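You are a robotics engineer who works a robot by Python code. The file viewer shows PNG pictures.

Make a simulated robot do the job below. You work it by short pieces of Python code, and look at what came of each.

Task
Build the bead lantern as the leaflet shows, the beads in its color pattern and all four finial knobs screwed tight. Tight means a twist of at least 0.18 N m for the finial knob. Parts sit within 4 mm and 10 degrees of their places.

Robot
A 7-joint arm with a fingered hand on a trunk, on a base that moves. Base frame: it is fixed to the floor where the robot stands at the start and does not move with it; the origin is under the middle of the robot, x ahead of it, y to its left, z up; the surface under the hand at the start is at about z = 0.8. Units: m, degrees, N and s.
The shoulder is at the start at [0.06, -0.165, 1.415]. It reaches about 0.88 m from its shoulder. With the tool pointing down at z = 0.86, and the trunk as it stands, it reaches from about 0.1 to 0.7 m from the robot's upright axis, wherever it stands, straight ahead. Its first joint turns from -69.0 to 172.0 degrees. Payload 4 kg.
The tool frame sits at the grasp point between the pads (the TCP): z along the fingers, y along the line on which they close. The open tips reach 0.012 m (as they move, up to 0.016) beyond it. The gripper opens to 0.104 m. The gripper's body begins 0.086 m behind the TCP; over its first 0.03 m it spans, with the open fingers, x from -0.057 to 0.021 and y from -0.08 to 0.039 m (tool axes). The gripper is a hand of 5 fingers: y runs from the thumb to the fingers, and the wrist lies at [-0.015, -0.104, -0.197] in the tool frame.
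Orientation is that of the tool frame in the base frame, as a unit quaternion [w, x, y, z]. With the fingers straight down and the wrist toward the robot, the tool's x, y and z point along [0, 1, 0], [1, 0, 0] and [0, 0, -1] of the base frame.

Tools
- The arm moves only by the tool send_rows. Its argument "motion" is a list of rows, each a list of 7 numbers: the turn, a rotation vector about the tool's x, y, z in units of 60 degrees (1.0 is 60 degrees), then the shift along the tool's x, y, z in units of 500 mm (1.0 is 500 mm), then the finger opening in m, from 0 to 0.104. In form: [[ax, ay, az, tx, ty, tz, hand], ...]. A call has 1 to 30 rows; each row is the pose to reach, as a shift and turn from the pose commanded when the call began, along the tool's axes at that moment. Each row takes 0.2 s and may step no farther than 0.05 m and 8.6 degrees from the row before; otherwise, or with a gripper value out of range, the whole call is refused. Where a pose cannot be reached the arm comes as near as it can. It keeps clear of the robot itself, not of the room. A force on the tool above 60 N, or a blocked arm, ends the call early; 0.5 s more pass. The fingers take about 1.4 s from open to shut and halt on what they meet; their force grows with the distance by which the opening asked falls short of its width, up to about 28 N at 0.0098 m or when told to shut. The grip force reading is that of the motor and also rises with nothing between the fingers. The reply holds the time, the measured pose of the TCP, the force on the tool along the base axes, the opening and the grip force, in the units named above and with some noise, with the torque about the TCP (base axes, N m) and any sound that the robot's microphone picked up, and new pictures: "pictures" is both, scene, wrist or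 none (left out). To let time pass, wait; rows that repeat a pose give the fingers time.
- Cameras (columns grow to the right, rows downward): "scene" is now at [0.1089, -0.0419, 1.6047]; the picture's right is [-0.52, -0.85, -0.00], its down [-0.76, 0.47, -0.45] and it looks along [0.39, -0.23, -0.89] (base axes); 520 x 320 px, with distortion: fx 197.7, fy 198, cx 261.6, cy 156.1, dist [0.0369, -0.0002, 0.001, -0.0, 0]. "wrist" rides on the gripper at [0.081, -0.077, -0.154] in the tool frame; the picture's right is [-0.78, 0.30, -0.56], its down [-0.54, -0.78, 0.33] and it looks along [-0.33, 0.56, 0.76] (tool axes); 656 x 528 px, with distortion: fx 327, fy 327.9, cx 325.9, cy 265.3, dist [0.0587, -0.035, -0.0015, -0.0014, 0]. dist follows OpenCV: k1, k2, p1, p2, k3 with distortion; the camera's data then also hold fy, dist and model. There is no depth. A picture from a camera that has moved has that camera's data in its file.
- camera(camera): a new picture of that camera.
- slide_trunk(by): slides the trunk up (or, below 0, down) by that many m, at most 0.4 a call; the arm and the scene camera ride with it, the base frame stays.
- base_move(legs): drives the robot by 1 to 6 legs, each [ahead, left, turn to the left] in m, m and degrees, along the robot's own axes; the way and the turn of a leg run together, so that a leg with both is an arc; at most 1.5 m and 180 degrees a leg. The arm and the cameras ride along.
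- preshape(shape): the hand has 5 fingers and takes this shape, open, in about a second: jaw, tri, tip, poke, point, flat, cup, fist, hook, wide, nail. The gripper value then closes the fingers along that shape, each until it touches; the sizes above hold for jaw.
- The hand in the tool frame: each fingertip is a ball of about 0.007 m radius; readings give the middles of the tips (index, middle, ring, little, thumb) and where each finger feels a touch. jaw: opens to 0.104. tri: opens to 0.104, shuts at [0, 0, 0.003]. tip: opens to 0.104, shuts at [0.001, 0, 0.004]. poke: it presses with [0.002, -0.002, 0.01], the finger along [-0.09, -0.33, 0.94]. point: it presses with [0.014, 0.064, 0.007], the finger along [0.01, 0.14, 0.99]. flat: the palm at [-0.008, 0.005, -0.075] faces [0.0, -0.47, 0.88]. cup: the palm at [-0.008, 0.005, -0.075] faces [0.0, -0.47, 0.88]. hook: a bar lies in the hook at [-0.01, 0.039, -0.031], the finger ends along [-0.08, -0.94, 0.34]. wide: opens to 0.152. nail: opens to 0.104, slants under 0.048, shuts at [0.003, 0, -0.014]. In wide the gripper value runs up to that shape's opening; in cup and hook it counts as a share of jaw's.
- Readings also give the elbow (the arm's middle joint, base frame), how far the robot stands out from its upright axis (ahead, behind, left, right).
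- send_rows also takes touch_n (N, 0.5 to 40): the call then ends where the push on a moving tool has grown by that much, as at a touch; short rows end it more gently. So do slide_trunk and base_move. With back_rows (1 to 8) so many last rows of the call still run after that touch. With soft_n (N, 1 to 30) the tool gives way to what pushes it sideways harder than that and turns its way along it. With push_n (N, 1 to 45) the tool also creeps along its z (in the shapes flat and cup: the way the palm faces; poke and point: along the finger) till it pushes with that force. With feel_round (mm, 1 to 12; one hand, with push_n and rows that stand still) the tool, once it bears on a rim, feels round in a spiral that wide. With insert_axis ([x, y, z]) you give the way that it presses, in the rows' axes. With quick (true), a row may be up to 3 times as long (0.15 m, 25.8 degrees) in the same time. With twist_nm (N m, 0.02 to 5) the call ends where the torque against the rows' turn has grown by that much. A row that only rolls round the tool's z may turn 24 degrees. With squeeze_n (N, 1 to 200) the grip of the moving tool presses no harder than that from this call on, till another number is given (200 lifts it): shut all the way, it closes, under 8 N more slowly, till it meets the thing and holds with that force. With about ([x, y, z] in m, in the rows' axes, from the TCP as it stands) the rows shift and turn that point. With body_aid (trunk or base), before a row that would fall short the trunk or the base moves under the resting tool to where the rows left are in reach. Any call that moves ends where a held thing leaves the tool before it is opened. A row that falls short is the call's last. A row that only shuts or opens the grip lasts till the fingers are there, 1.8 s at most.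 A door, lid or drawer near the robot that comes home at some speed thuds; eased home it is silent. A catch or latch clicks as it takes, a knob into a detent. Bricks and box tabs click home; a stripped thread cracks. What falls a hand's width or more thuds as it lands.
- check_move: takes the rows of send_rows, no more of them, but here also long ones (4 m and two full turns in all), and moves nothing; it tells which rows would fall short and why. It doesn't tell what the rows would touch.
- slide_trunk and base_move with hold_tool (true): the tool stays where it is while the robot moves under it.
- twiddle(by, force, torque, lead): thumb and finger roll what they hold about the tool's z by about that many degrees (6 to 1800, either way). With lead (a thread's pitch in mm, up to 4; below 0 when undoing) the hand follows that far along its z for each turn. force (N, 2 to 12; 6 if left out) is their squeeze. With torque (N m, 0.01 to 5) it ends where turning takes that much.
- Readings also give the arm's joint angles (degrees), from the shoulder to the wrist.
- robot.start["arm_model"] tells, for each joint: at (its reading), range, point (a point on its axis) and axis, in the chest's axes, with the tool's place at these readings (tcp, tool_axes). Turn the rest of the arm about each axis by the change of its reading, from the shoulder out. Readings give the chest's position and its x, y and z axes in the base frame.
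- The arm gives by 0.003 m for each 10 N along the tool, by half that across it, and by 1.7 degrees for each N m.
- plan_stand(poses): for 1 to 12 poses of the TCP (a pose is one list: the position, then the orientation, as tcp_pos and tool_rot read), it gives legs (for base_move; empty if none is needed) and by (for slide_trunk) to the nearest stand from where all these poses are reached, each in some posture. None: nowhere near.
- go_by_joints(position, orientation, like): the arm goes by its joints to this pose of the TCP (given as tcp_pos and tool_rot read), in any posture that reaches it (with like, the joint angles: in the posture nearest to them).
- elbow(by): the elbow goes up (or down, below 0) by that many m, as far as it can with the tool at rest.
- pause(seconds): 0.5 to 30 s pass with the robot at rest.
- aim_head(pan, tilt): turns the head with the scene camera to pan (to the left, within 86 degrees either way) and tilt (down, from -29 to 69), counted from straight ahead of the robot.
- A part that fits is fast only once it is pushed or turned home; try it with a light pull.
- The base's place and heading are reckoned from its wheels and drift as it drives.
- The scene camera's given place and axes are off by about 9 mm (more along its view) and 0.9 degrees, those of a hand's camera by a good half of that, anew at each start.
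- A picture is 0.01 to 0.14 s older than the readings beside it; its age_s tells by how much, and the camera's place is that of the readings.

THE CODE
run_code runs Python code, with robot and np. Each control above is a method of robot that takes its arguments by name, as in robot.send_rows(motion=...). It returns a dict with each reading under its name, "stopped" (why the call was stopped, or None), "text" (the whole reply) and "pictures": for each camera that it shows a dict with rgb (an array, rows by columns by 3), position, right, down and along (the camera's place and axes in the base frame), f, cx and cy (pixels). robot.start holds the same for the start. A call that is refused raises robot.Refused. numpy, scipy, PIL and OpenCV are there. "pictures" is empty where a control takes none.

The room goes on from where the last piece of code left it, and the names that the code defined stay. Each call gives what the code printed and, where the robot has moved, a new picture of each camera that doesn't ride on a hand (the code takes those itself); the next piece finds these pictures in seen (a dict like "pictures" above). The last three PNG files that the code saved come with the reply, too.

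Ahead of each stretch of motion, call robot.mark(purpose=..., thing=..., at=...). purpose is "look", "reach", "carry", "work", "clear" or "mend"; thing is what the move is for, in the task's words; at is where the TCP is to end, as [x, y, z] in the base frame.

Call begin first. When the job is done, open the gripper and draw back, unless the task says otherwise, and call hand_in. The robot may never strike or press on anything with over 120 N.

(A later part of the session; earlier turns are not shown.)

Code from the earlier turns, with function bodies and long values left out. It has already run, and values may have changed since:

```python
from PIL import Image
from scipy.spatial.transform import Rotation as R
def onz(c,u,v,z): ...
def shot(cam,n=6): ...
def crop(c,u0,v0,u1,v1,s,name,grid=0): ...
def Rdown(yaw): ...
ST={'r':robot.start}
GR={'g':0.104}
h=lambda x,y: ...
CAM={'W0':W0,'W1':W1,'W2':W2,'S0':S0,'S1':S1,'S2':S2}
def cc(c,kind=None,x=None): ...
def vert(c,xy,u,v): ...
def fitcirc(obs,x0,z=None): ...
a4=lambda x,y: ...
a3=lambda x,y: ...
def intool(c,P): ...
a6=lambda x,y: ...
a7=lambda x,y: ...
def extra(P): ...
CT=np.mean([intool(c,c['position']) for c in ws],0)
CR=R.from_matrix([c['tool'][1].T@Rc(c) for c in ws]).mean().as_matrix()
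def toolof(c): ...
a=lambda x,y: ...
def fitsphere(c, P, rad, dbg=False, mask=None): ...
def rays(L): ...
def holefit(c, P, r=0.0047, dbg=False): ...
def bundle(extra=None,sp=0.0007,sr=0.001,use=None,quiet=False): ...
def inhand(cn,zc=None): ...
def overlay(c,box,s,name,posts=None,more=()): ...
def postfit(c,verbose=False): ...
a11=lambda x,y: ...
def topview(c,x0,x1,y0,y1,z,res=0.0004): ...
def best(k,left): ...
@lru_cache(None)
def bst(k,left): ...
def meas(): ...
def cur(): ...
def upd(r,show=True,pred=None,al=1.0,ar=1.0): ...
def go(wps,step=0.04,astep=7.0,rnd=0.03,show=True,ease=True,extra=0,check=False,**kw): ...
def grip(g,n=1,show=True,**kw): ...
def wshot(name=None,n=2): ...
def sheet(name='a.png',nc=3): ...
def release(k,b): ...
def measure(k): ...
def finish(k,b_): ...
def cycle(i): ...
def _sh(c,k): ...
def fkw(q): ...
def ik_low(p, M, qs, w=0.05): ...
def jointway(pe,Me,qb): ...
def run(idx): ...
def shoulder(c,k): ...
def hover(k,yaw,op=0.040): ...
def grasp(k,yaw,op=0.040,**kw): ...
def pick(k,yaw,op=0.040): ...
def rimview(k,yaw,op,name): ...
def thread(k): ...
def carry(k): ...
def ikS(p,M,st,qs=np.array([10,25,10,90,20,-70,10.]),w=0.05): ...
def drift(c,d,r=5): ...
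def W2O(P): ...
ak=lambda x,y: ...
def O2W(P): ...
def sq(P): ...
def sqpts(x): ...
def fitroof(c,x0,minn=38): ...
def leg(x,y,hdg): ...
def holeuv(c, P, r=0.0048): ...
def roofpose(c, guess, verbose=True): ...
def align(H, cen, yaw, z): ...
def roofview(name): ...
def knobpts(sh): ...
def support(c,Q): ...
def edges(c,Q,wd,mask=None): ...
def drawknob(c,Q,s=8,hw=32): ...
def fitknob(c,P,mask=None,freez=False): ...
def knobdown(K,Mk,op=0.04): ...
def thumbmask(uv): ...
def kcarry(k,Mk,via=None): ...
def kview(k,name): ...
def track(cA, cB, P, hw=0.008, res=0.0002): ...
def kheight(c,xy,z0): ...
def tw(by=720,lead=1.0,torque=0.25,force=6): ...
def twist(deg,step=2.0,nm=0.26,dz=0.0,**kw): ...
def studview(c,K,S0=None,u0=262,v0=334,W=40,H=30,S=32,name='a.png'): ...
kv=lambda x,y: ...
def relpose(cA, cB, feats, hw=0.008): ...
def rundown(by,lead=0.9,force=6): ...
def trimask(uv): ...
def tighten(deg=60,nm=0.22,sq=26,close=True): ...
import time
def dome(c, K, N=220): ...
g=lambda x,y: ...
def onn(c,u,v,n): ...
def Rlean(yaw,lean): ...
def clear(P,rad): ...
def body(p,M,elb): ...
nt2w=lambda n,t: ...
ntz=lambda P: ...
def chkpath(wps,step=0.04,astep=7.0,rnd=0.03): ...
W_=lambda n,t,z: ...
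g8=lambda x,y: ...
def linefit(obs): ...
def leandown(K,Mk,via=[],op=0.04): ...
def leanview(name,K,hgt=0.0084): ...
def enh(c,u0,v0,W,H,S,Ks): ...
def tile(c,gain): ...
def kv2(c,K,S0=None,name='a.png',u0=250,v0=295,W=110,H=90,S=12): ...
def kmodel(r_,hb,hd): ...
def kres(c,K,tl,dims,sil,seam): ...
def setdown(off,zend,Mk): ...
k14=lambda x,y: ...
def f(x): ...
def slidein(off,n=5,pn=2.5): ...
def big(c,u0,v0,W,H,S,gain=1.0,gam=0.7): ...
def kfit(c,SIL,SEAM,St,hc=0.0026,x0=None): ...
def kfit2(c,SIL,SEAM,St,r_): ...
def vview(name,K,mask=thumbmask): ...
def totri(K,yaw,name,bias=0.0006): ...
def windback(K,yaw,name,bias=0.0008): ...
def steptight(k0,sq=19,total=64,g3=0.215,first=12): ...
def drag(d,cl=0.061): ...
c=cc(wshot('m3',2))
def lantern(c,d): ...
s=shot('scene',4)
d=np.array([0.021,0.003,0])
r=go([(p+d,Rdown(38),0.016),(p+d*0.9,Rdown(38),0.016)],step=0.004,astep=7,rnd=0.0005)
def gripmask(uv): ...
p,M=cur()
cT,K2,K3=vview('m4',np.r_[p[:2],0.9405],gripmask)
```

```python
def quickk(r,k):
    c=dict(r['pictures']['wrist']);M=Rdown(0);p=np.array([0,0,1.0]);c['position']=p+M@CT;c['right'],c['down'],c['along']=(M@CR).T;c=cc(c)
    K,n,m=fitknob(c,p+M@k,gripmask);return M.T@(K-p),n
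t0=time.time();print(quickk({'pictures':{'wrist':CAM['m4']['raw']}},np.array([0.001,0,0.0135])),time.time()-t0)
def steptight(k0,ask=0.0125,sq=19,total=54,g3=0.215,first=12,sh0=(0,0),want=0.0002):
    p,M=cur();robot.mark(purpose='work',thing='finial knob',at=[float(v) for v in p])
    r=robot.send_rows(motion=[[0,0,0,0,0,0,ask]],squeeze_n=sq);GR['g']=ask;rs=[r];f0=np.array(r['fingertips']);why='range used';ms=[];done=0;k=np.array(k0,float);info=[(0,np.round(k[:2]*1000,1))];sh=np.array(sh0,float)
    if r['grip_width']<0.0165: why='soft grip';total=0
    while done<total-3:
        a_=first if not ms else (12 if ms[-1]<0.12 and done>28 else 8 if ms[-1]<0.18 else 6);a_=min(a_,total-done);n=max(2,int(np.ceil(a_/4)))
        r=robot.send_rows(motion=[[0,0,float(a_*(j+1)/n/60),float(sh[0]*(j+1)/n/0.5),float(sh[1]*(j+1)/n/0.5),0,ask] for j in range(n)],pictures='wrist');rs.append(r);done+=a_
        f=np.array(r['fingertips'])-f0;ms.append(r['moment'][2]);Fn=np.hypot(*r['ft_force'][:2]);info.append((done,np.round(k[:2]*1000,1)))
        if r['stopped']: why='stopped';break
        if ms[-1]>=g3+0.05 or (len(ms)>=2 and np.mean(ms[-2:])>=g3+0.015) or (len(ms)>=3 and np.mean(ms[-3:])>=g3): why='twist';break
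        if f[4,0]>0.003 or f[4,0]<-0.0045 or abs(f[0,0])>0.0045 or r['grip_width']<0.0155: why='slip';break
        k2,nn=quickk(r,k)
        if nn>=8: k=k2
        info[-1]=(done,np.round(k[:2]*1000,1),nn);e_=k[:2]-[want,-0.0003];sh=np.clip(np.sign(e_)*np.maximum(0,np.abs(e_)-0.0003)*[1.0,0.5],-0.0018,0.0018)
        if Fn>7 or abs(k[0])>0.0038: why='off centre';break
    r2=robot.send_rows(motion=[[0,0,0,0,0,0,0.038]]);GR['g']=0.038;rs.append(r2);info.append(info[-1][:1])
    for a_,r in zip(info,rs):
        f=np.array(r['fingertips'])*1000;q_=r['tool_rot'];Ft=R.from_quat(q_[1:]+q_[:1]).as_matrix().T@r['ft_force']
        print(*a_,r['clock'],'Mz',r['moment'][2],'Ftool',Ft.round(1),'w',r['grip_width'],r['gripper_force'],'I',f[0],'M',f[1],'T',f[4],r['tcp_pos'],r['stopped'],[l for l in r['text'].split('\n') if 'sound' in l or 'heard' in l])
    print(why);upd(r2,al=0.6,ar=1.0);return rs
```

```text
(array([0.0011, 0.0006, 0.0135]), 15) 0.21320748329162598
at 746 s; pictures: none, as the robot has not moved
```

```python
rs=steptight([0.0011,0.0005,0.0135],sh0=(0.0012,-0.0008))
p,M=cur();cT,K2,K3=vview('tC4',np.r_[K2[:2],0.9405],trimask)
Image.fromarray(cT['rgb']).resize((1312,1056),Image.BICUBIC).save('b.png')
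```

```text
0 [1.1 0.5] 746.9 Mz -0.02 Ftool [-0.  -3.2  0.2] w 0.0209 18.8 I [ 8.3 16.3  2.6] M [-10.4  15.9   3.6] T [ -0.3 -19.6   2.9] [0.5193, -0.1332, 0.9533] None []
12 [-0.3  1.5] 14 748.3 Mz 0.09 Ftool [-1.3 -0.6  0.1] w 0.0209 19.0 I [ 9.2 16.4  4.3] M [-8.8 17.4  3.3] T [ -2.9 -18.3   2. ] [0.5172, -0.1331, 0.9524] None []
20 [-0.6  1.4] 14 749.2 Mz 0.16 Ftool [-1.6 -2.7  0.2] w 0.0206 18.8 I [ 9.5 15.8  2.7] M [-10.1  15.9   3.3] T [ -4.3 -16.4   1.5] [0.5172, -0.1328, 0.9522] None []
28 [0.2 1.1] 14 750.1 Mz 0.13 Ftool [-2.4 -4.8  0.9] w 0.0192 19.0 I [ 8.3 16.8  4.5] M [-10.1  15.9   3.3] T [ -2.3 -17.6   1.7] [0.5176, -0.1335, 0.9522] None []
36 [0.3 1. ] 15 750.9 Mz 0.17 Ftool [-3.9 -3.8  0. ] w 0.0193 19.4 I [ 8.3 16.8  4.5] M [-10.6  14.7   3.1] T [ -0.6 -17.8   2.5] [0.5178, -0.1323, 0.9532] None []
44 [0.7 1. ] 14 751.8 Mz 0.19 Ftool [-4.2 -3.2 -0.5] w 0.0197 18.9 I [ 8.3 16.8  4.5] M [-10.6  14.7   3.1] T [  0.8 -18.2   1.7] [0.5192, -0.1323, 0.9531] None []
50 [0.7 0.9] 13 752.6 Mz 0.22 Ftool [-4.8 -3.6 -0.9] w 0.0197 19.2 I [ 8.3 16.8  4.5] M [-10.6  14.7   3.1] T [  0.8 -18.2   1.7] [0.5192, -0.1321, 0.9531] None []
54 [0.3 1. ] 15 753.2 Mz 0.17 Ftool [-5.2 -2.2 -0.6] w 0.0191 18.6 I [ 7.8 16.6  3.6] M [-10.6  14.7   3.1] T [ -0.2 -18.    2.9] [0.519, -0.1316, 0.9527] None []
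54 755.8 Mz -0.04 Ftool [ 0.3 -0.8  1.2] w 0.0387 0.1 I [ 7.8 26.1  3.6] M [-9.2 25.6  2.1] T [  0.2 -27.    3. ] [0.5208, -0.132, 0.9524] None []
range used
t 755.8 p [ 0.5196 -0.1322  0.9533] dp [ 1.2  1.6 -0.5] dr [ 0.08 -0.11 53.28] F [-0.7, 0.5, -1.2] w 0.0387 gf 0.1 stop None q [  65   -8  -78   76   25 -107  100]
knob [ 0.5201 -0.1322  0.9405] in tool [ 0.2  0.5 12.8] 38 57 | free z [-0.1  0.8 13.5] 38 57
at 756 s; pictures: scene, a.png, b.png
```

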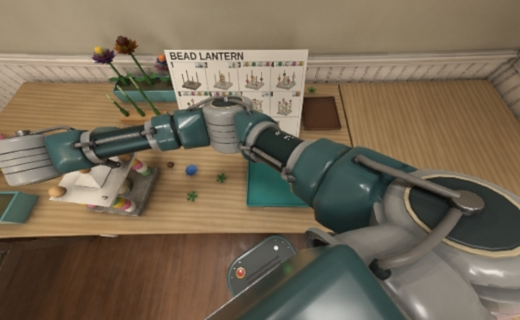

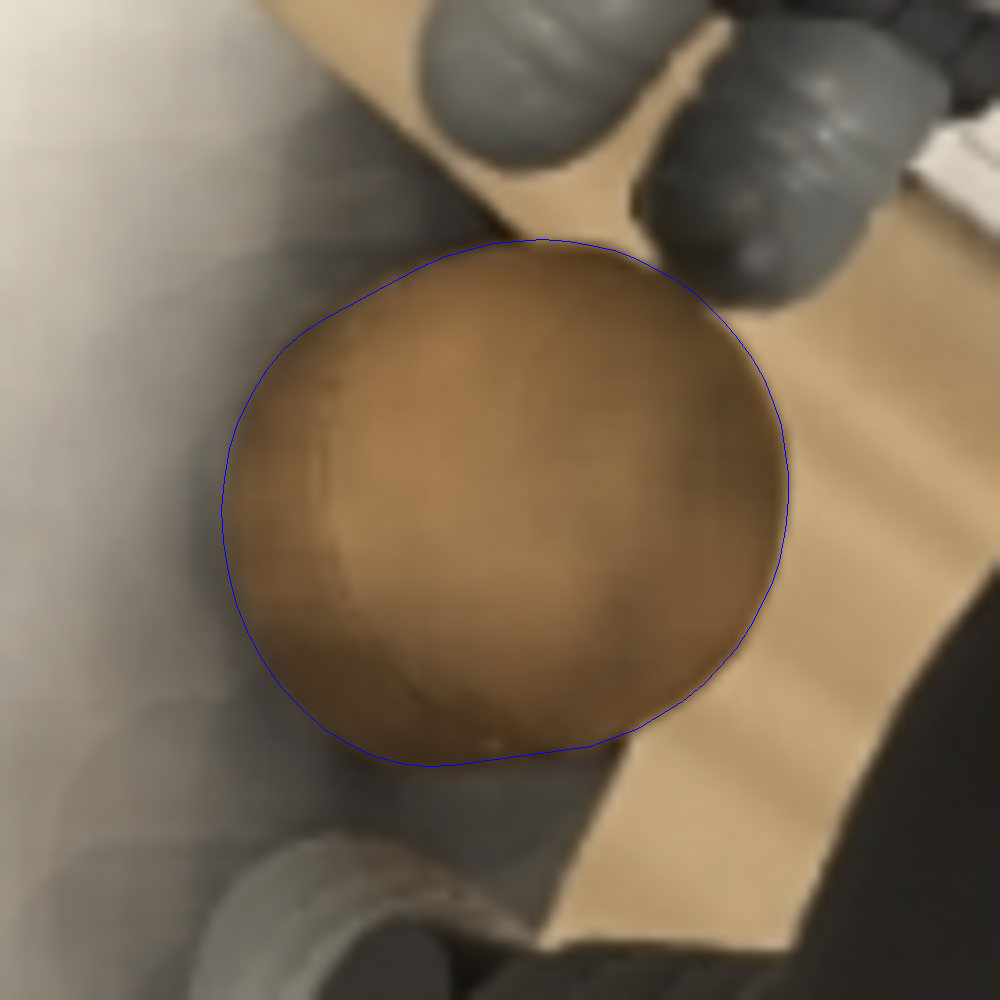

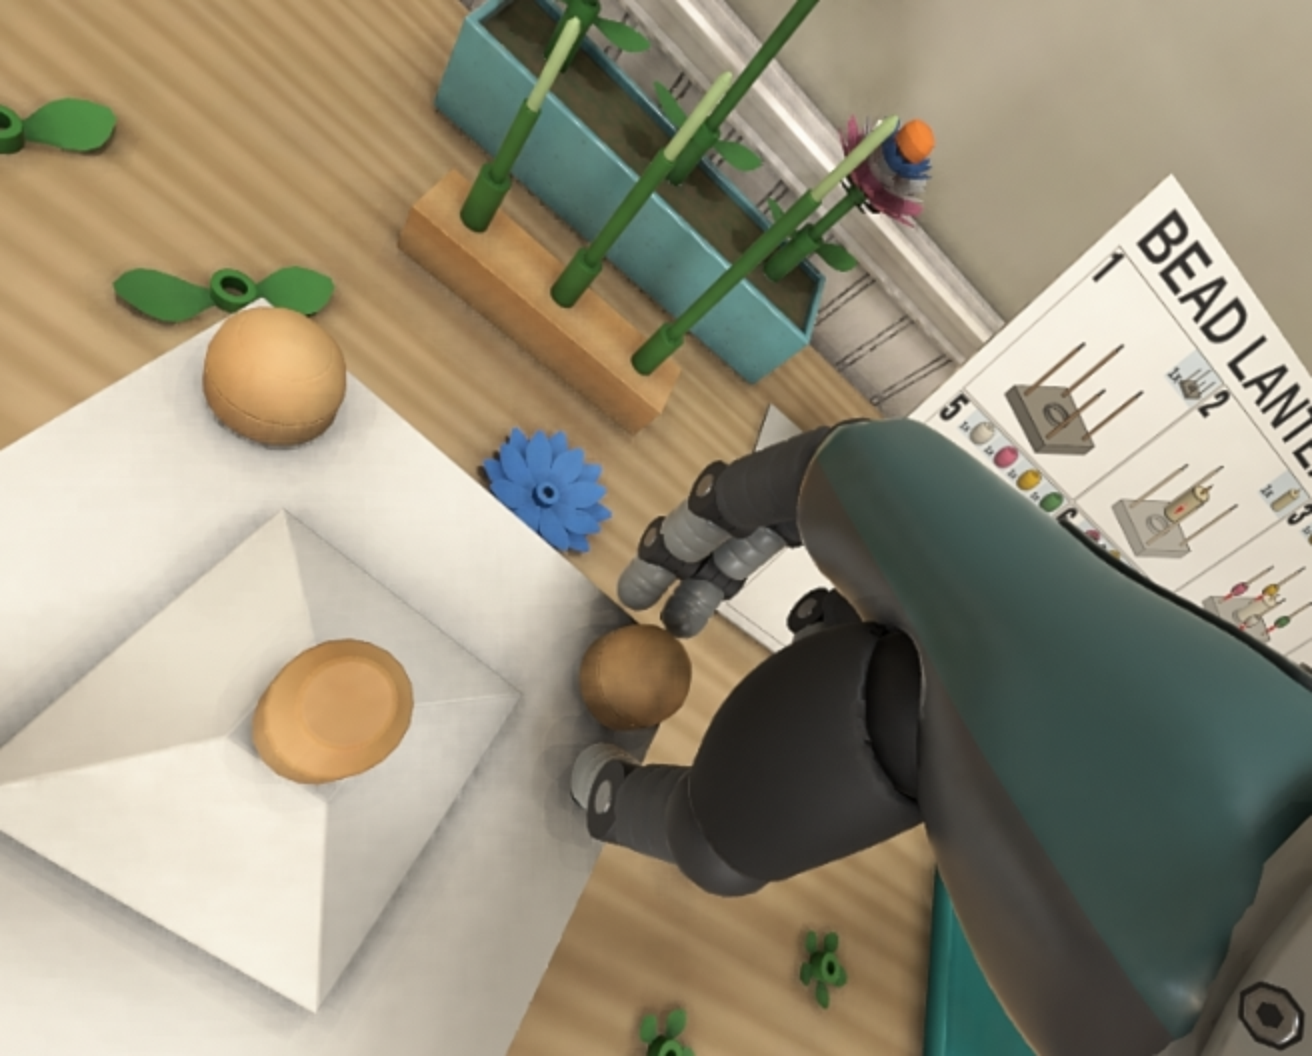

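```python
def windback(K,yaw,name,low=True,zt=0.9542):
    tg=np.r_[K[:2],zt];robot.mark(purpose='reach',thing='finial knob',at=[float(v) for v in tg])
    go([(tg,Rdown(yaw),0.042)],astep=8,rnd=0.001,check=True)
    dz=ST['r']['elbow'][2]-1.07
    if low and dz>0.05: upd(robot.elbow(by=-float(dz)),al=0.6,ar=0.4)
    return vview(name,K,trimask)
cT,K2,K3=windback(np.array([0.5196,-0.1322,0.9405]),56,'wbC5')
```

```text
t 758.3 p [ 0.5201 -0.1324  0.9546] dp [ 1.5 -0.5  1.3] dr [-0.28 -0.2   0.6 ] F [0.4, 0.5, 0.8] w 0.0411 gf 0.0 stop None q [ 73  12 -87  90  49 -60  42]
t 759.5 p [ 0.52   -0.1327  0.9557] dp [-0.2 -0.6  1.7] dr [-0.19  0.16  0.42] F [-0.4, -0.1, -0.1] w 0.0411 gf 0.1 stop None q [ 55   8 -63  90  36 -74  26]
knob [ 0.5199 -0.1323  0.9405] in tool [ 0.3  0.3 15.2] 36 58 | free z [-0.2  0.8 16.3] 43 60
at 759 s; pictures: scene, a.png
```

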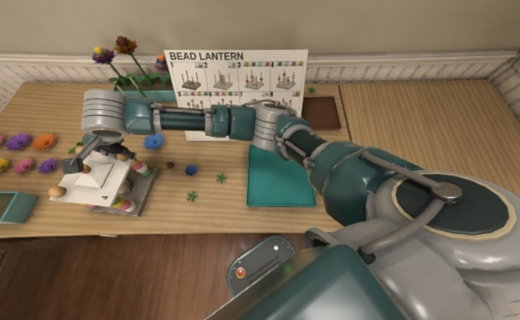

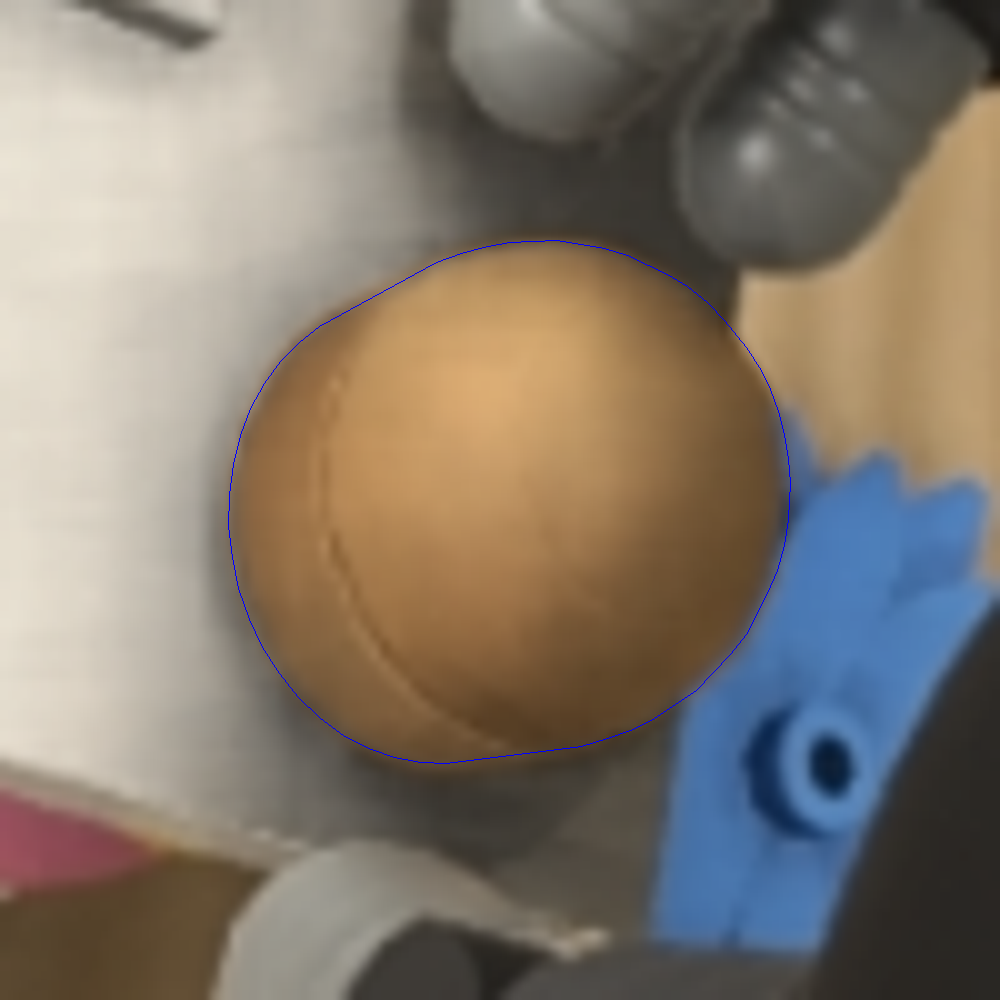

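```python
p,M=cur();go([(p+[0,0,-0.0014],Rdown(53),0.038)],astep=4)
cT,K2,K3=vview('wbC6',K2,trimask);k0=(intool(cT,K2)+intool(cT,K3))/2
assert np.hypot(*k0[:2])<0.0016 and 0.0128<k0[2]<0.0155
rs=steptight(k0,ask=0.012,sq=20,total=66,g3=0.222,first=14,sh0=np.clip(k0[:2]*[1,0.5],-0.001,0.001),want=0.0)
p,M=cur();cT,K2,K3=vview('tC5',np.r_[K2[:2],0.9405],trimask)
Image.fromarray(cT['rgb']).resize((1312,1056),Image.BICUBIC).save('b.png')
```

```text
t 760.1 p [ 0.5199 -0.1326  0.9543] dp [-0.1  0.3  0. ] dr [-0.22  0.17  0.22] F [-0.2, 0.3, 0.5] w 0.0365 gf 0.0 stop None q [ 54   7 -63  90  34 -74  29]
knob [ 0.5203 -0.1323  0.9405] in tool [-0.1  0.4 13.8] 37 57 | free z [-0.7  1.  15.2] 39 57
0 [-0.4  0.7] 761.4 Mz 0.04 Ftool [ 0.1 -2.6  0.2] w 0.0221 20.2 I [ 8.5 17.1  3. ] M [-8.8 17.3  3.3] T [  0.5 -17.8   2.9] [0.519, -0.1329, 0.9539] None []
14 [-2.2  1.6] 14 762.6 Mz 0.18 Ftool [ 3.4 -4.1 -0. ] w 0.0211 20.3 I [ 9.  15.8  3.1] M [-8.8 17.3  3.3] T [ -2.8 -18.    1.9] [0.5201, -0.131, 0.952] None []
20 [0.4 1. ] 14 763.3 Mz 0.12 Ftool [-0.9 -6.2  0.3] w 0.0207 19.8 I [ 9.  15.8  3.1] M [-8.4 15.5  2.5] T [ -2.5 -17.9   3.5] [0.5207, -0.1328, 0.9535] None []
28 [2.  0.5] 14 764.1 Mz 0.11 Ftool [-4.3 -5.4 -0. ] w 0.0195 20.1 I [ 9.4 17.3  3.6] M [-9.2 14.1  1.7] T [ -2.5 -17.9   3.5] [0.5224, -0.134, 0.9535] None []
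36 [2.4 1. ] 16 765.1 Mz 0.19 Ftool [-6.6 -5.  -0.5] w 0.0194 19.9 I [ 9.4 17.3  3.6] M [-9.8 14.   2. ] T [ -1.8 -18.1   2. ] [0.5222, -0.1338, 0.9548] None []
36 767.0 Mz 0.03 Ftool [-0.  -0.5  0.1] w 0.0396 0.2 I [ 8.3 25.9  4.6] M [-9.  26.3  4. ] T [ -0.9 -27.3   3.2] [0.5224, -0.1322, 0.9536] None []
off centre
t 767.0 p [ 0.5214 -0.1323  0.9538] dp [ 2.4  0.6 -0.8] dr [ 0.28 -0.16 36.13] F [-0.5, -0.2, -0.1] w 0.0396 gf 0.2 stop None q [ 53  -1 -64  87  14 -94  62]
knob [ 0.5198 -0.1311  0.9405] in tool [ 1.6 -1.1 13.3] 42 60 | free z [ 0.8 -0.4 14.9] 47 60
at 767 s; pictures: scene, a.png, b.png
```

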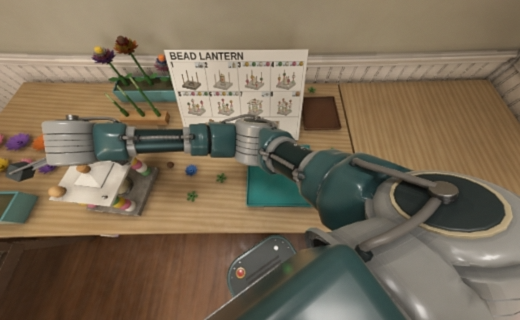

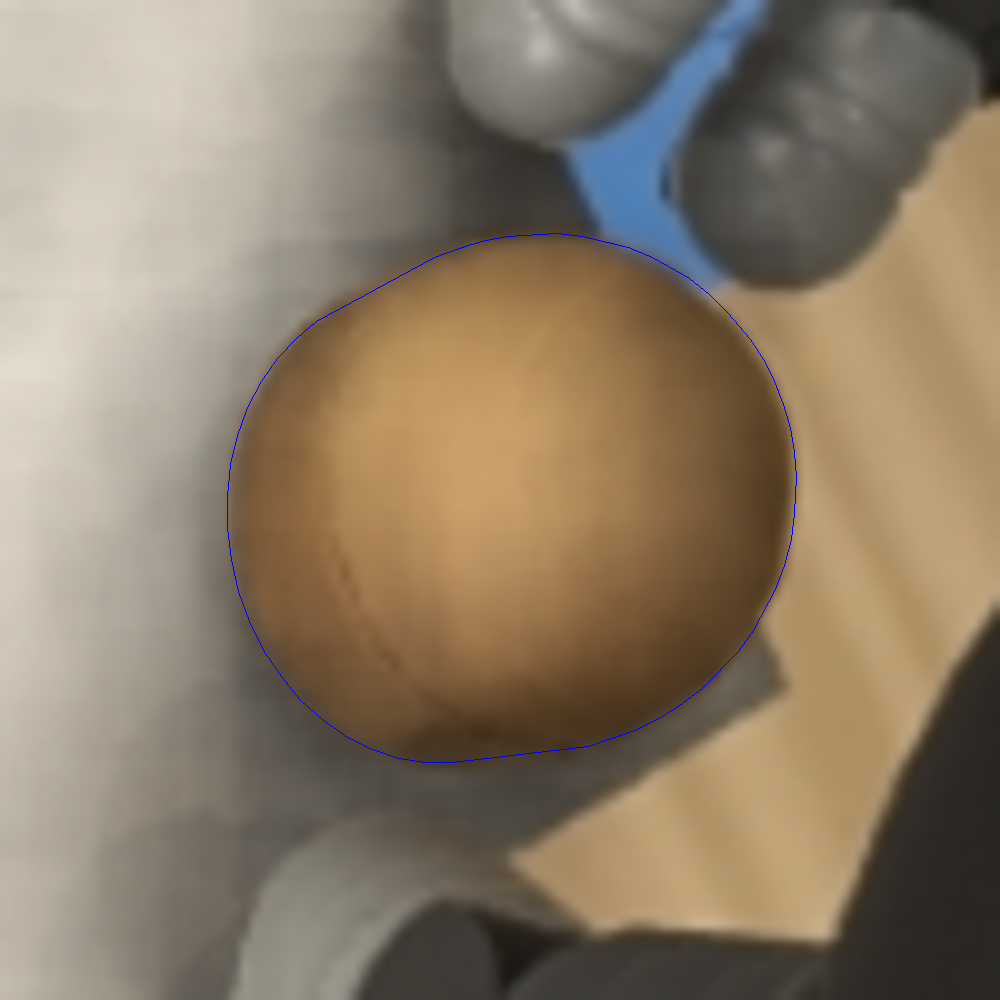

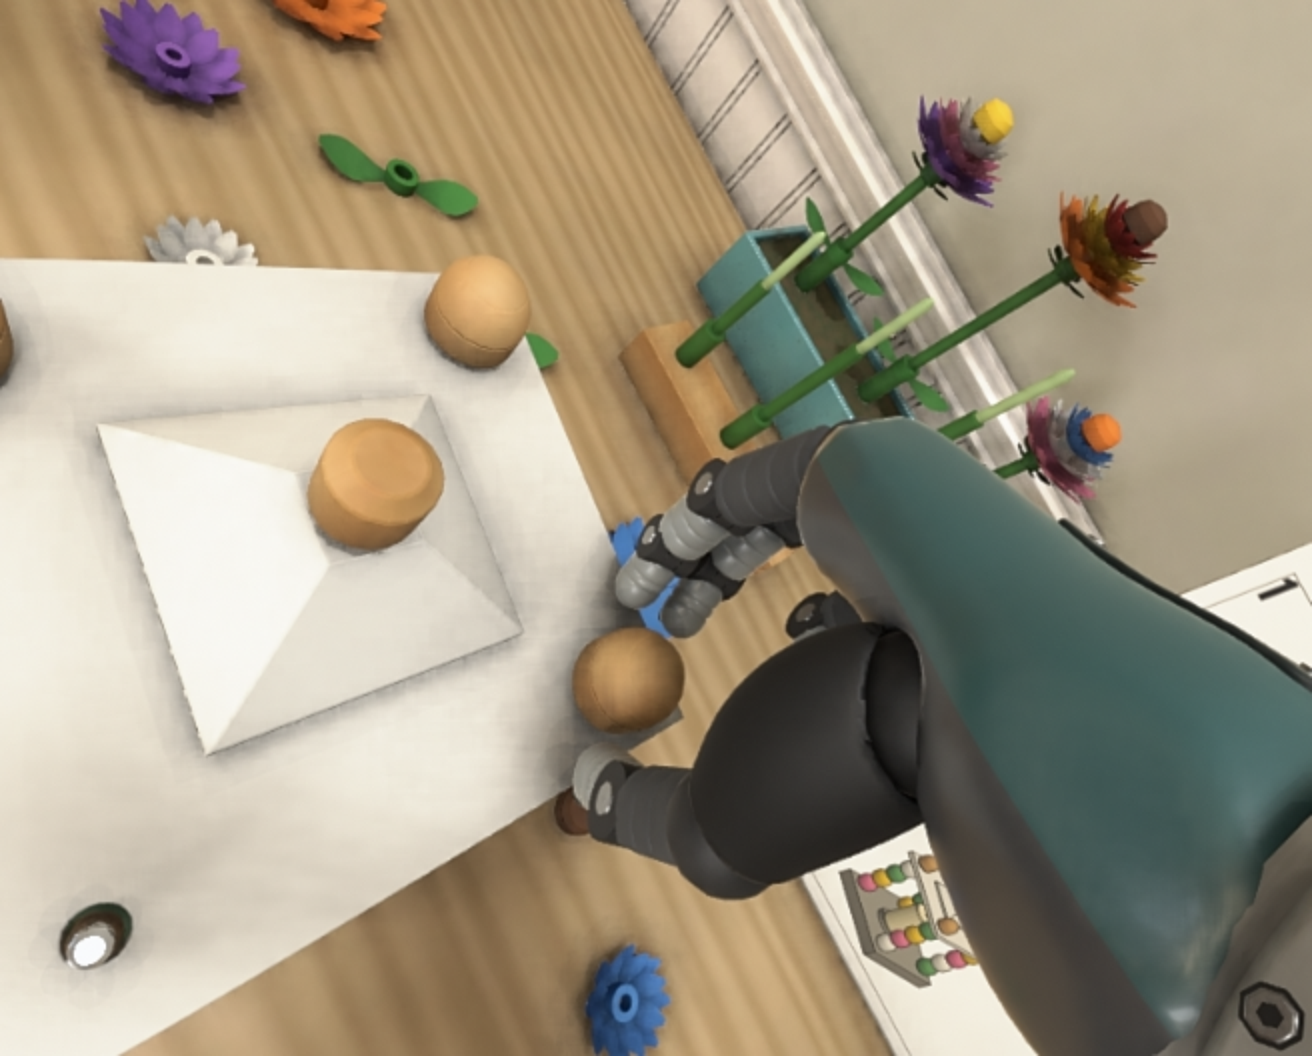

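```python
def steptight(k0,ask=0.009,sq=25,total=62,g3=0.225,first=18,want=-0.0008,wmin=0.0160):
    p,M=cur();robot.mark(purpose='work',thing='finial knob',at=[float(v) for v in p])
    r=robot.send_rows(motion=[[0,0,0,0,0,0,ask]],squeeze_n=sq);GR['g']=ask;rs=[r];f0=np.array(r['fingertips']);why='range used';ms=[];done=0;k=np.array(k0,float);info=[(0,np.round(k[:2]*1000,1))];sh=np.zeros(2)
    if r['grip_width']<wmin: why='soft grip';total=0
    while done<total-3:
        a_=first if not ms else (13 if ms[-1]<0.13 and done>28 and abs(k[0]-want)<0.0015 else 9 if ms[-1]<0.2 else 7);a_=min(a_,total-done);n=max(2,int(np.ceil(a_/4.6)))
        r=robot.send_rows(motion=[[0,0,float(a_*(j+1)/n/60),float(sh[0]*(j+1)/n/0.5),float(sh[1]*(j+1)/n/0.5),0,ask] for j in range(n)],pictures='wrist');rs.append(r);done+=a_
        f=np.array(r['fingertips'])-f0;ms.append(r['moment'][2]);Fn=np.hypot(*r['ft_force'][:2]);info.append((done,))
        if r['stopped']: why='stopped';break
        if ms[-1]>=g3+0.055 or (len(ms)>=2 and np.mean(ms[-2:])>=g3+0.015) or (len(ms)>=3 and np.mean(ms[-3:])>=g3): why='twist';break
        if f[4,0]>0.003 or f[4,0]<-0.0055 or abs(f[0,0])>0.0045 or r['grip_width']<wmin-0.002: why='slip';break
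        k2,nn=quickk(r,k)
        if nn>=8: k=k2
        info[-1]=(done,np.round(k[:2]*1000,1),nn);e_=k[0]-want;q_=r['tool_rot'];Ft=R.from_quat(q_[1:]+q_[:1]).as_matrix().T@r['ft_force']
        sh=np.array([min(0.0018,e_-0.0002) if e_>0.0002 else max(-0.0007,0.5*(e_+0.0016)) if e_<-0.0016 else 0,np.clip(np.sign(Ft[1])*max(0,abs(Ft[1])-2)*0.0002,-0.0006,0.0006)])
        if Fn>9 or abs(k[0]-want/2)>0.0040: why='off centre';break
    r2=robot.send_rows(motion=[[0,0,0,0,0,0,0.038]]);GR['g']=0.038;rs.append(r2);info.append(info[-1][:1])
    for a_,r in zip(info,rs):
        f=np.array(r['fingertips'])*1000;q_=r['tool_rot'];Ft=R.from_quat(q_[1:]+q_[:1]).as_matrix().T@r['ft_force']
        print(*a_,r['clock'],'Mz',r['moment'][2],'Ftool',Ft.round(1),'w',r['grip_width'],r['gripper_force'],'I',f[0],'M',f[1],'T',f[4],r['tcp_pos'],r['stopped'],[l for l in r['text'].split('\n') if 'sound' in l or 'heard' in l])
    print(why);upd(r2,al=0.6,ar=1.0);return rs
cT,K2,K3=windback(np.array([0.5206,-0.1324,0.9405]),54,'wbC7',zt=0.9538)
```

```text
t 768.6 p [ 0.5207 -0.132   0.9539] dp [0.2 1.2 0.4] dr [-0.14  0.06  0.18] F [0.0, 0.3, 0.6] w 0.0415 gf 0.1 stop None q [ 55   7 -63  89  35 -74  28]
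knob [ 0.5208 -0.1325  0.9405] in tool [-0.4 -0.3 13.4] 34 57 | free z [-0.6 -0.1 13.9] 37 57
at 769 s; pictures: scene, a.png
```

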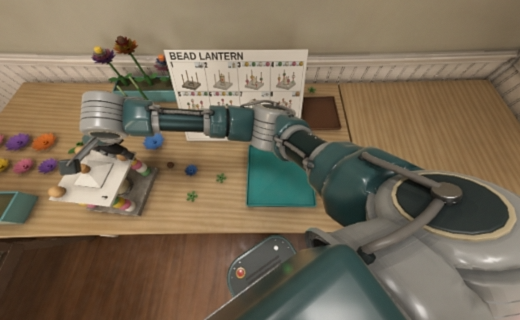

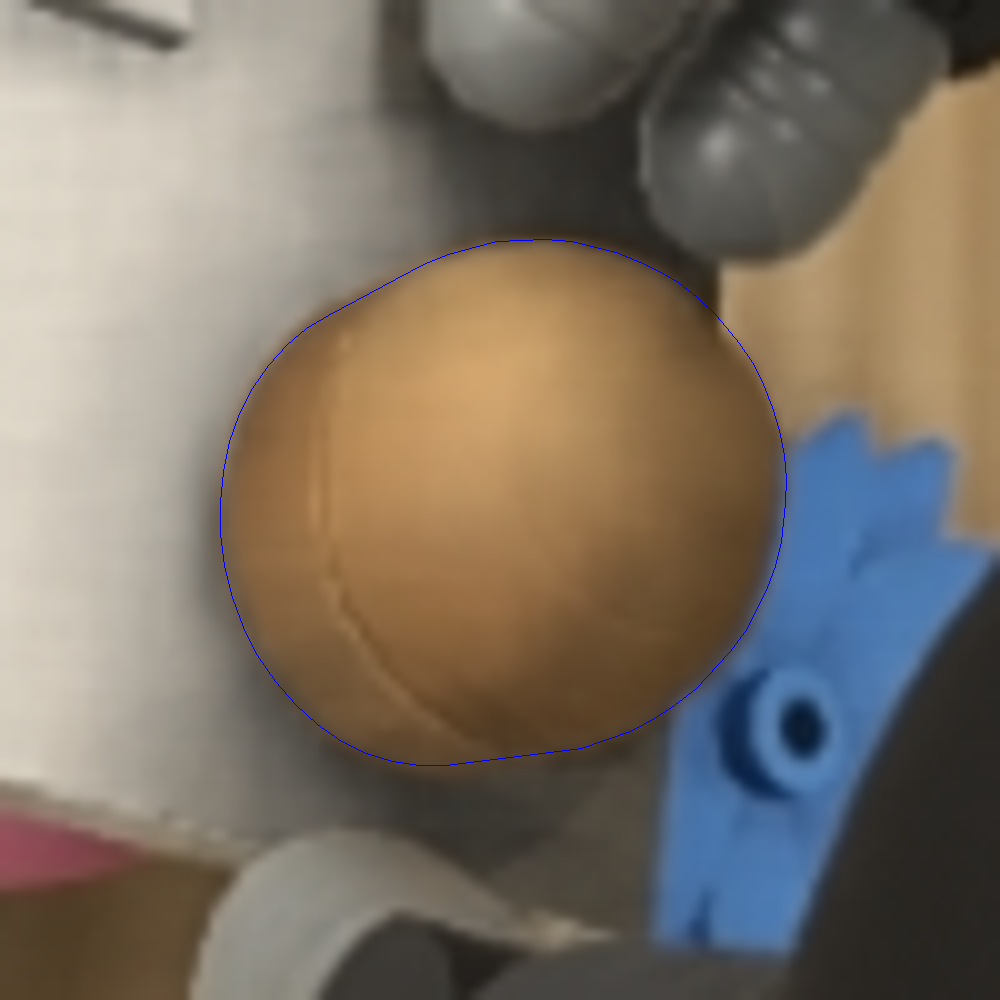

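```python
p,M=cur();r=robot.send_rows(motion=[[0,0,0,0,0,-0.0009/0.5,0.03]]);GR['g']=0.03;upd(r,pred=(p+[0,0,0.0009],M),al=0.3,ar=0.3)
rs=steptight([-0.0005,-0.0002,0.0142])
p,M=cur();cT,K2,K3=vview('tC6',np.r_[K2[:2],0.9405],trimask)
Image.fromarray(cT['rgb']).resize((1312,1056),Image.BICUBIC).save('b.png')
```

```text
t 769.7 p [ 0.5207 -0.1316  0.9549] dp [0.1 1.4 0.2] dr [-0.07  0.12  0.2 ] F [-2.0, -1.7, -0.9] w 0.0282 gf 0.0 stop None q [ 55   7 -63  89  35 -74  28]
0 [-0.5 -0.2] 770.6 Mz 0.02 Ftool [ 0.1 -3.6 -0.9] w 0.0203 25.2 I [ 9.1 15.9  2.7] M [-9.4 15.9  3.1] T [  0.3 -17.2   2.6] [0.5204, -0.1304, 0.9548] None []
18 771.9 Mz 0.17 Ftool [ 2.4 -2.4  0.2] w 0.0187 25.2 I [ 8.9 14.6  2.6] M [-7.6 17.2  3.8] T [ -5.6 -17.8   1.4] [0.5205, -0.1299, 0.9541] None []
18 773.4 Mz 0.02 Ftool [ 0.7  0.  -0.1] w 0.0362 0.0 I [ 8.7 25.6  4.2] M [-9.6 26.   3.9] T [ -1.2 -27.5   2.7] [0.5218, -0.1309, 0.9556] None []
slip
t 773.4 p [ 0.5215 -0.131   0.9551] dp [1.4 1.  0.4] dr [-0.18 -0.13 17.87] F [-0.4, 0.6, 0.1] w 0.0362 gf 0.0 stop None q [ 54   4 -64  90  24 -83  46]
knob [ 0.5202 -0.1319  0.9405] in tool [ 0.  -1.7 14.6] 29 59 | free z [-0.6 -1.1 16.1] 39 59
at 773 s; pictures: scene, a.png, b.png
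```

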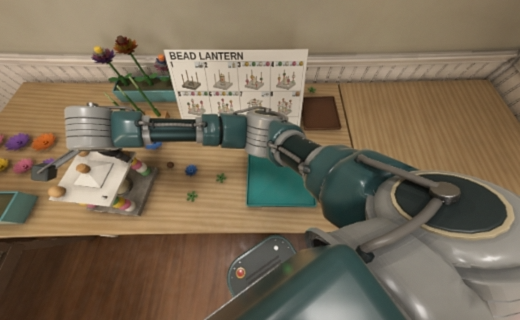

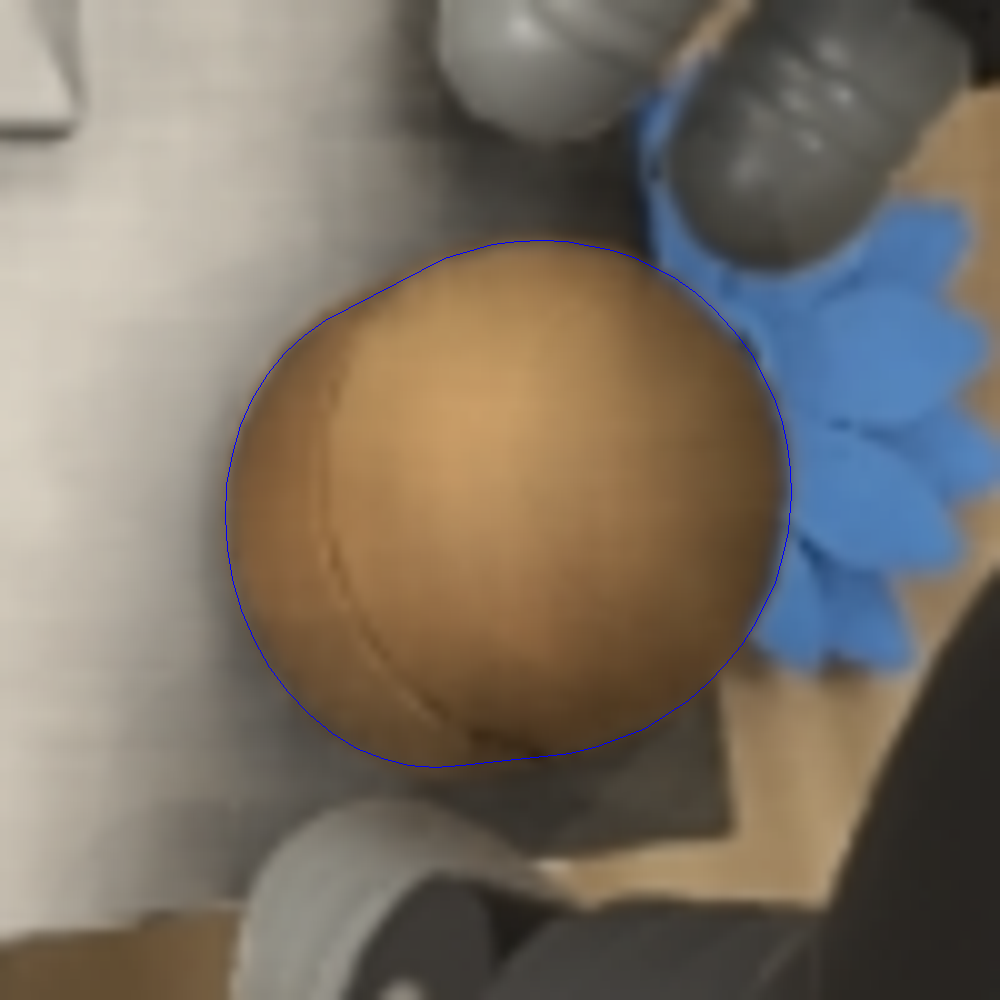

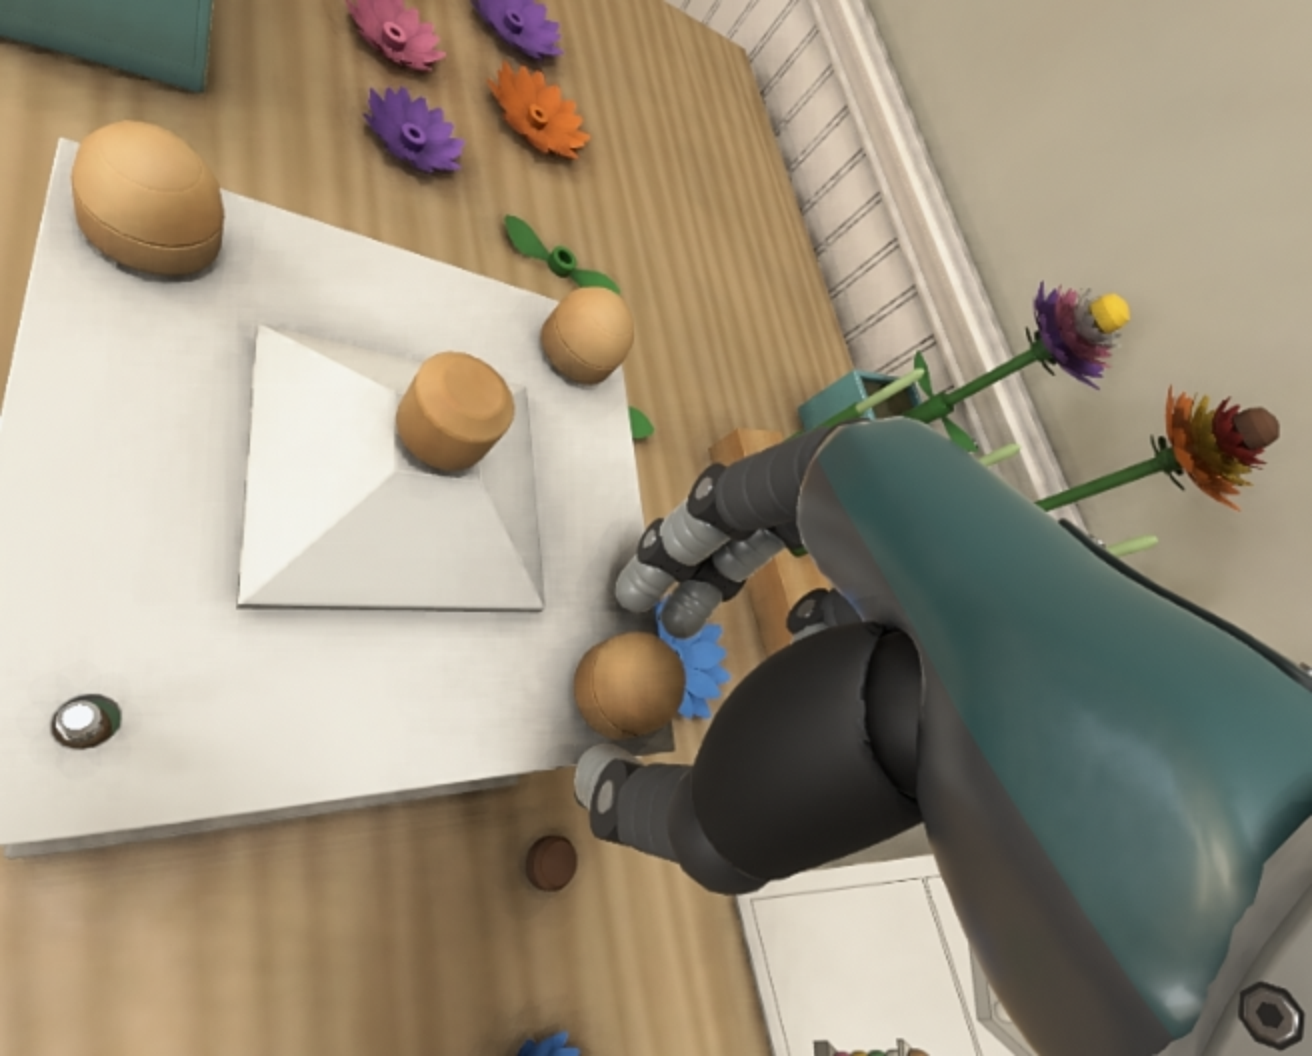

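```python
def steptight(k0,ask=0.009,sq=24,total=54,g3=0.225,want=-0.0008,wmin=0.0160):
    p,M=cur();robot.mark(purpose='work',thing='finial knob',at=[float(v) for v in p])
    r=robot.send_rows(motion=[[0,0,0,0,0,0,ask]],squeeze_n=sq);GR['g']=ask;rs=[r];f0=np.array(r['fingertips']);why='range used';ms=[];done=0;k=np.array(k0,float);info=[(0,np.round(k[:2]*1000,1))];sh=np.zeros(2);lag=0
    if r['grip_width']<wmin: why='soft grip';total=0
    while done<total-2:
        a_=10 if not ms else (3 if lag<-0.0036 else 12 if ms[-1]<0.13 and done>24 and lag>-0.002 else 7);a_=min(a_,total-done);n=max(2,int(np.ceil(a_/4)))
        r=robot.send_rows(motion=[[0,0,float(a_*(j+1)/n/60),float(sh[0]*(j+1)/n/0.5),float(sh[1]*(j+1)/n/0.5),0,ask] for j in range(n)],pictures='wrist');rs.append(r);done+=a_
        f=np.array(r['fingertips'])-f0;ms.append(r['moment'][2]);Fn=np.hypot(*r['ft_force'][:2]);info.append((done,))
        if r['stopped']: why='stopped';break
        if ms[-1]>=g3+0.055 or (len(ms)>=2 and np.mean(ms[-2:])>=g3+0.015) or (len(ms)>=3 and np.mean(ms[-3:])>=g3): why='twist';break
        if f[4,0]>0.003 or f[4,0]<-0.0075 or abs(f[0,0])>0.0045 or r['grip_width']<wmin-0.002: why='slip';break
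        k2,nn=quickk(r,k)
        if nn>=8: k=k2
        lag=r['fingertips'][4][0]-k[0]*0.5;info[-1]=(done,np.round(k[:2]*1000,1),nn);e_=k[0]-want;q_=r['tool_rot'];Ft=R.from_quat(q_[1:]+q_[:1]).as_matrix().T@r['ft_force']
        sh=np.array([min(0.0018,e_-0.0002) if e_>0.0002 else max(-0.0007,0.5*(e_+0.0016)) if e_<-0.0016 else 0,np.clip(np.sign(Ft[1])*max(0,abs(Ft[1])-2)*0.0002,-0.0006,0.0006)])
        if Fn>9 or abs(k[0]-want/2)>0.0040: why='off centre';break
    r2=robot.send_rows(motion=[[0,0,0,0,0,0,0.038]]);GR['g']=0.038;rs.append(r2);info.append(info[-1][:1])
    for a_,r in zip(info,rs):
        f=np.array(r['fingertips'])*1000;q_=r['tool_rot'];Ft=R.from_quat(q_[1:]+q_[:1]).as_matrix().T@r['ft_force']
        print(*a_,r['clock'],'Mz',r['moment'][2],'Ftool',Ft.round(1),'w',r['grip_width'],r['gripper_force'],'I',f[0],'M',f[1],'T',f[4],r['tcp_pos'],r['stopped'],[l for l in r['text'].split('\n') if 'sound' in l or 'heard' in l])
    print(why);upd(r2,al=0.6,ar=1.0);return rs
p,M=cur();d=np.array([0,-0.0018,0.0004]);r=robot.send_rows(motion=[[0,0,0,*[float(v) for v in d/0.5],0.033]]);GR['g']=0.033;upd(r,pred=(p+M@d,M),al=0.3,ar=0.3)
rs=steptight([-0.0004,0.0002,0.0148],total=56)
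p,M=cur();cT,K2,K3=vview('tC7',np.r_[K2[:2],0.9405],trimask)
Image.fromarray(cT['rgb']).resize((1312,1056),Image.BICUBIC).save('b.png')
```

```text
t 774.0 p [ 0.5202 -0.1315  0.9551] dp [0.4 2.  1.1] dr [-0.01  0.01  0.01] F [0.6, -0.7, -0.3] w 0.033 gf 0.0 stop None q [ 53   4 -64  90  24 -83  46]
0 [-0.4  0.2] 775.8 Mz 0.07 Ftool [1.7 0.7 0.3] w 0.0168 15.6 I [10.1 15.6  4. ] M [-8.8 16.8  4.1] T [  0.6 -18.5   3. ] [0.5209, -0.13, 0.9552] None []
10 [-2.9  0.9] 13 776.8 Mz 0.18 Ftool [ 3.7 -1.2 -0.3] w 0.0156 20.3 I [ 9.6 14.7  4.2] M [-9.7 17.6  5.6] T [ -3.  -19.    3.6] [0.5203, -0.1288, 0.9538] None []
17 [-2.1  0.6] 13 777.7 Mz 0.24 Ftool [3.3 0.9 0.3] w 0.0155 18.2 I [ 8.6 15.   3.9] M [-9.7 17.6  5.6] T [ -1.7 -17.9   3.6] [0.5208, -0.1293, 0.954] None []
24 778.6 Mz 0.26 Ftool [ 1.   1.3 -0.3] w 0.0155 18.7 I [ 8.6 15.   3.9] M [-10.   16.4   4.1] T [ -0.7 -19.8   3.3] [0.5217, -0.1313, 0.9537] None []
24 780.3 Mz -0.03 Ftool [-0.   0.5  0.5] w 0.0379 0.2 I [ 9.1 26.5  4. ] M [-8.4 26.5  4.1] T [  0.4 -28.    2.6] [0.5212, -0.1308, 0.9553] None []
twist
t 780.3 p [ 0.521  -0.1312  0.9551] dp [1.3 0.4 0.1] dr [ 0.3   0.06 24.24] F [0.5, 0.1, -0.5] w 0.0379 gf 0.2 stop None q [ 54  -2 -65  86  13 -96  68]
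knob [ 0.5209 -0.1308  0.9405] in tool [ 0.4  0.  14.6] 40 58 | free z [-0.5  0.9 16.5] 48 59
at 780 s; pictures: scene, a.png, b.png
```

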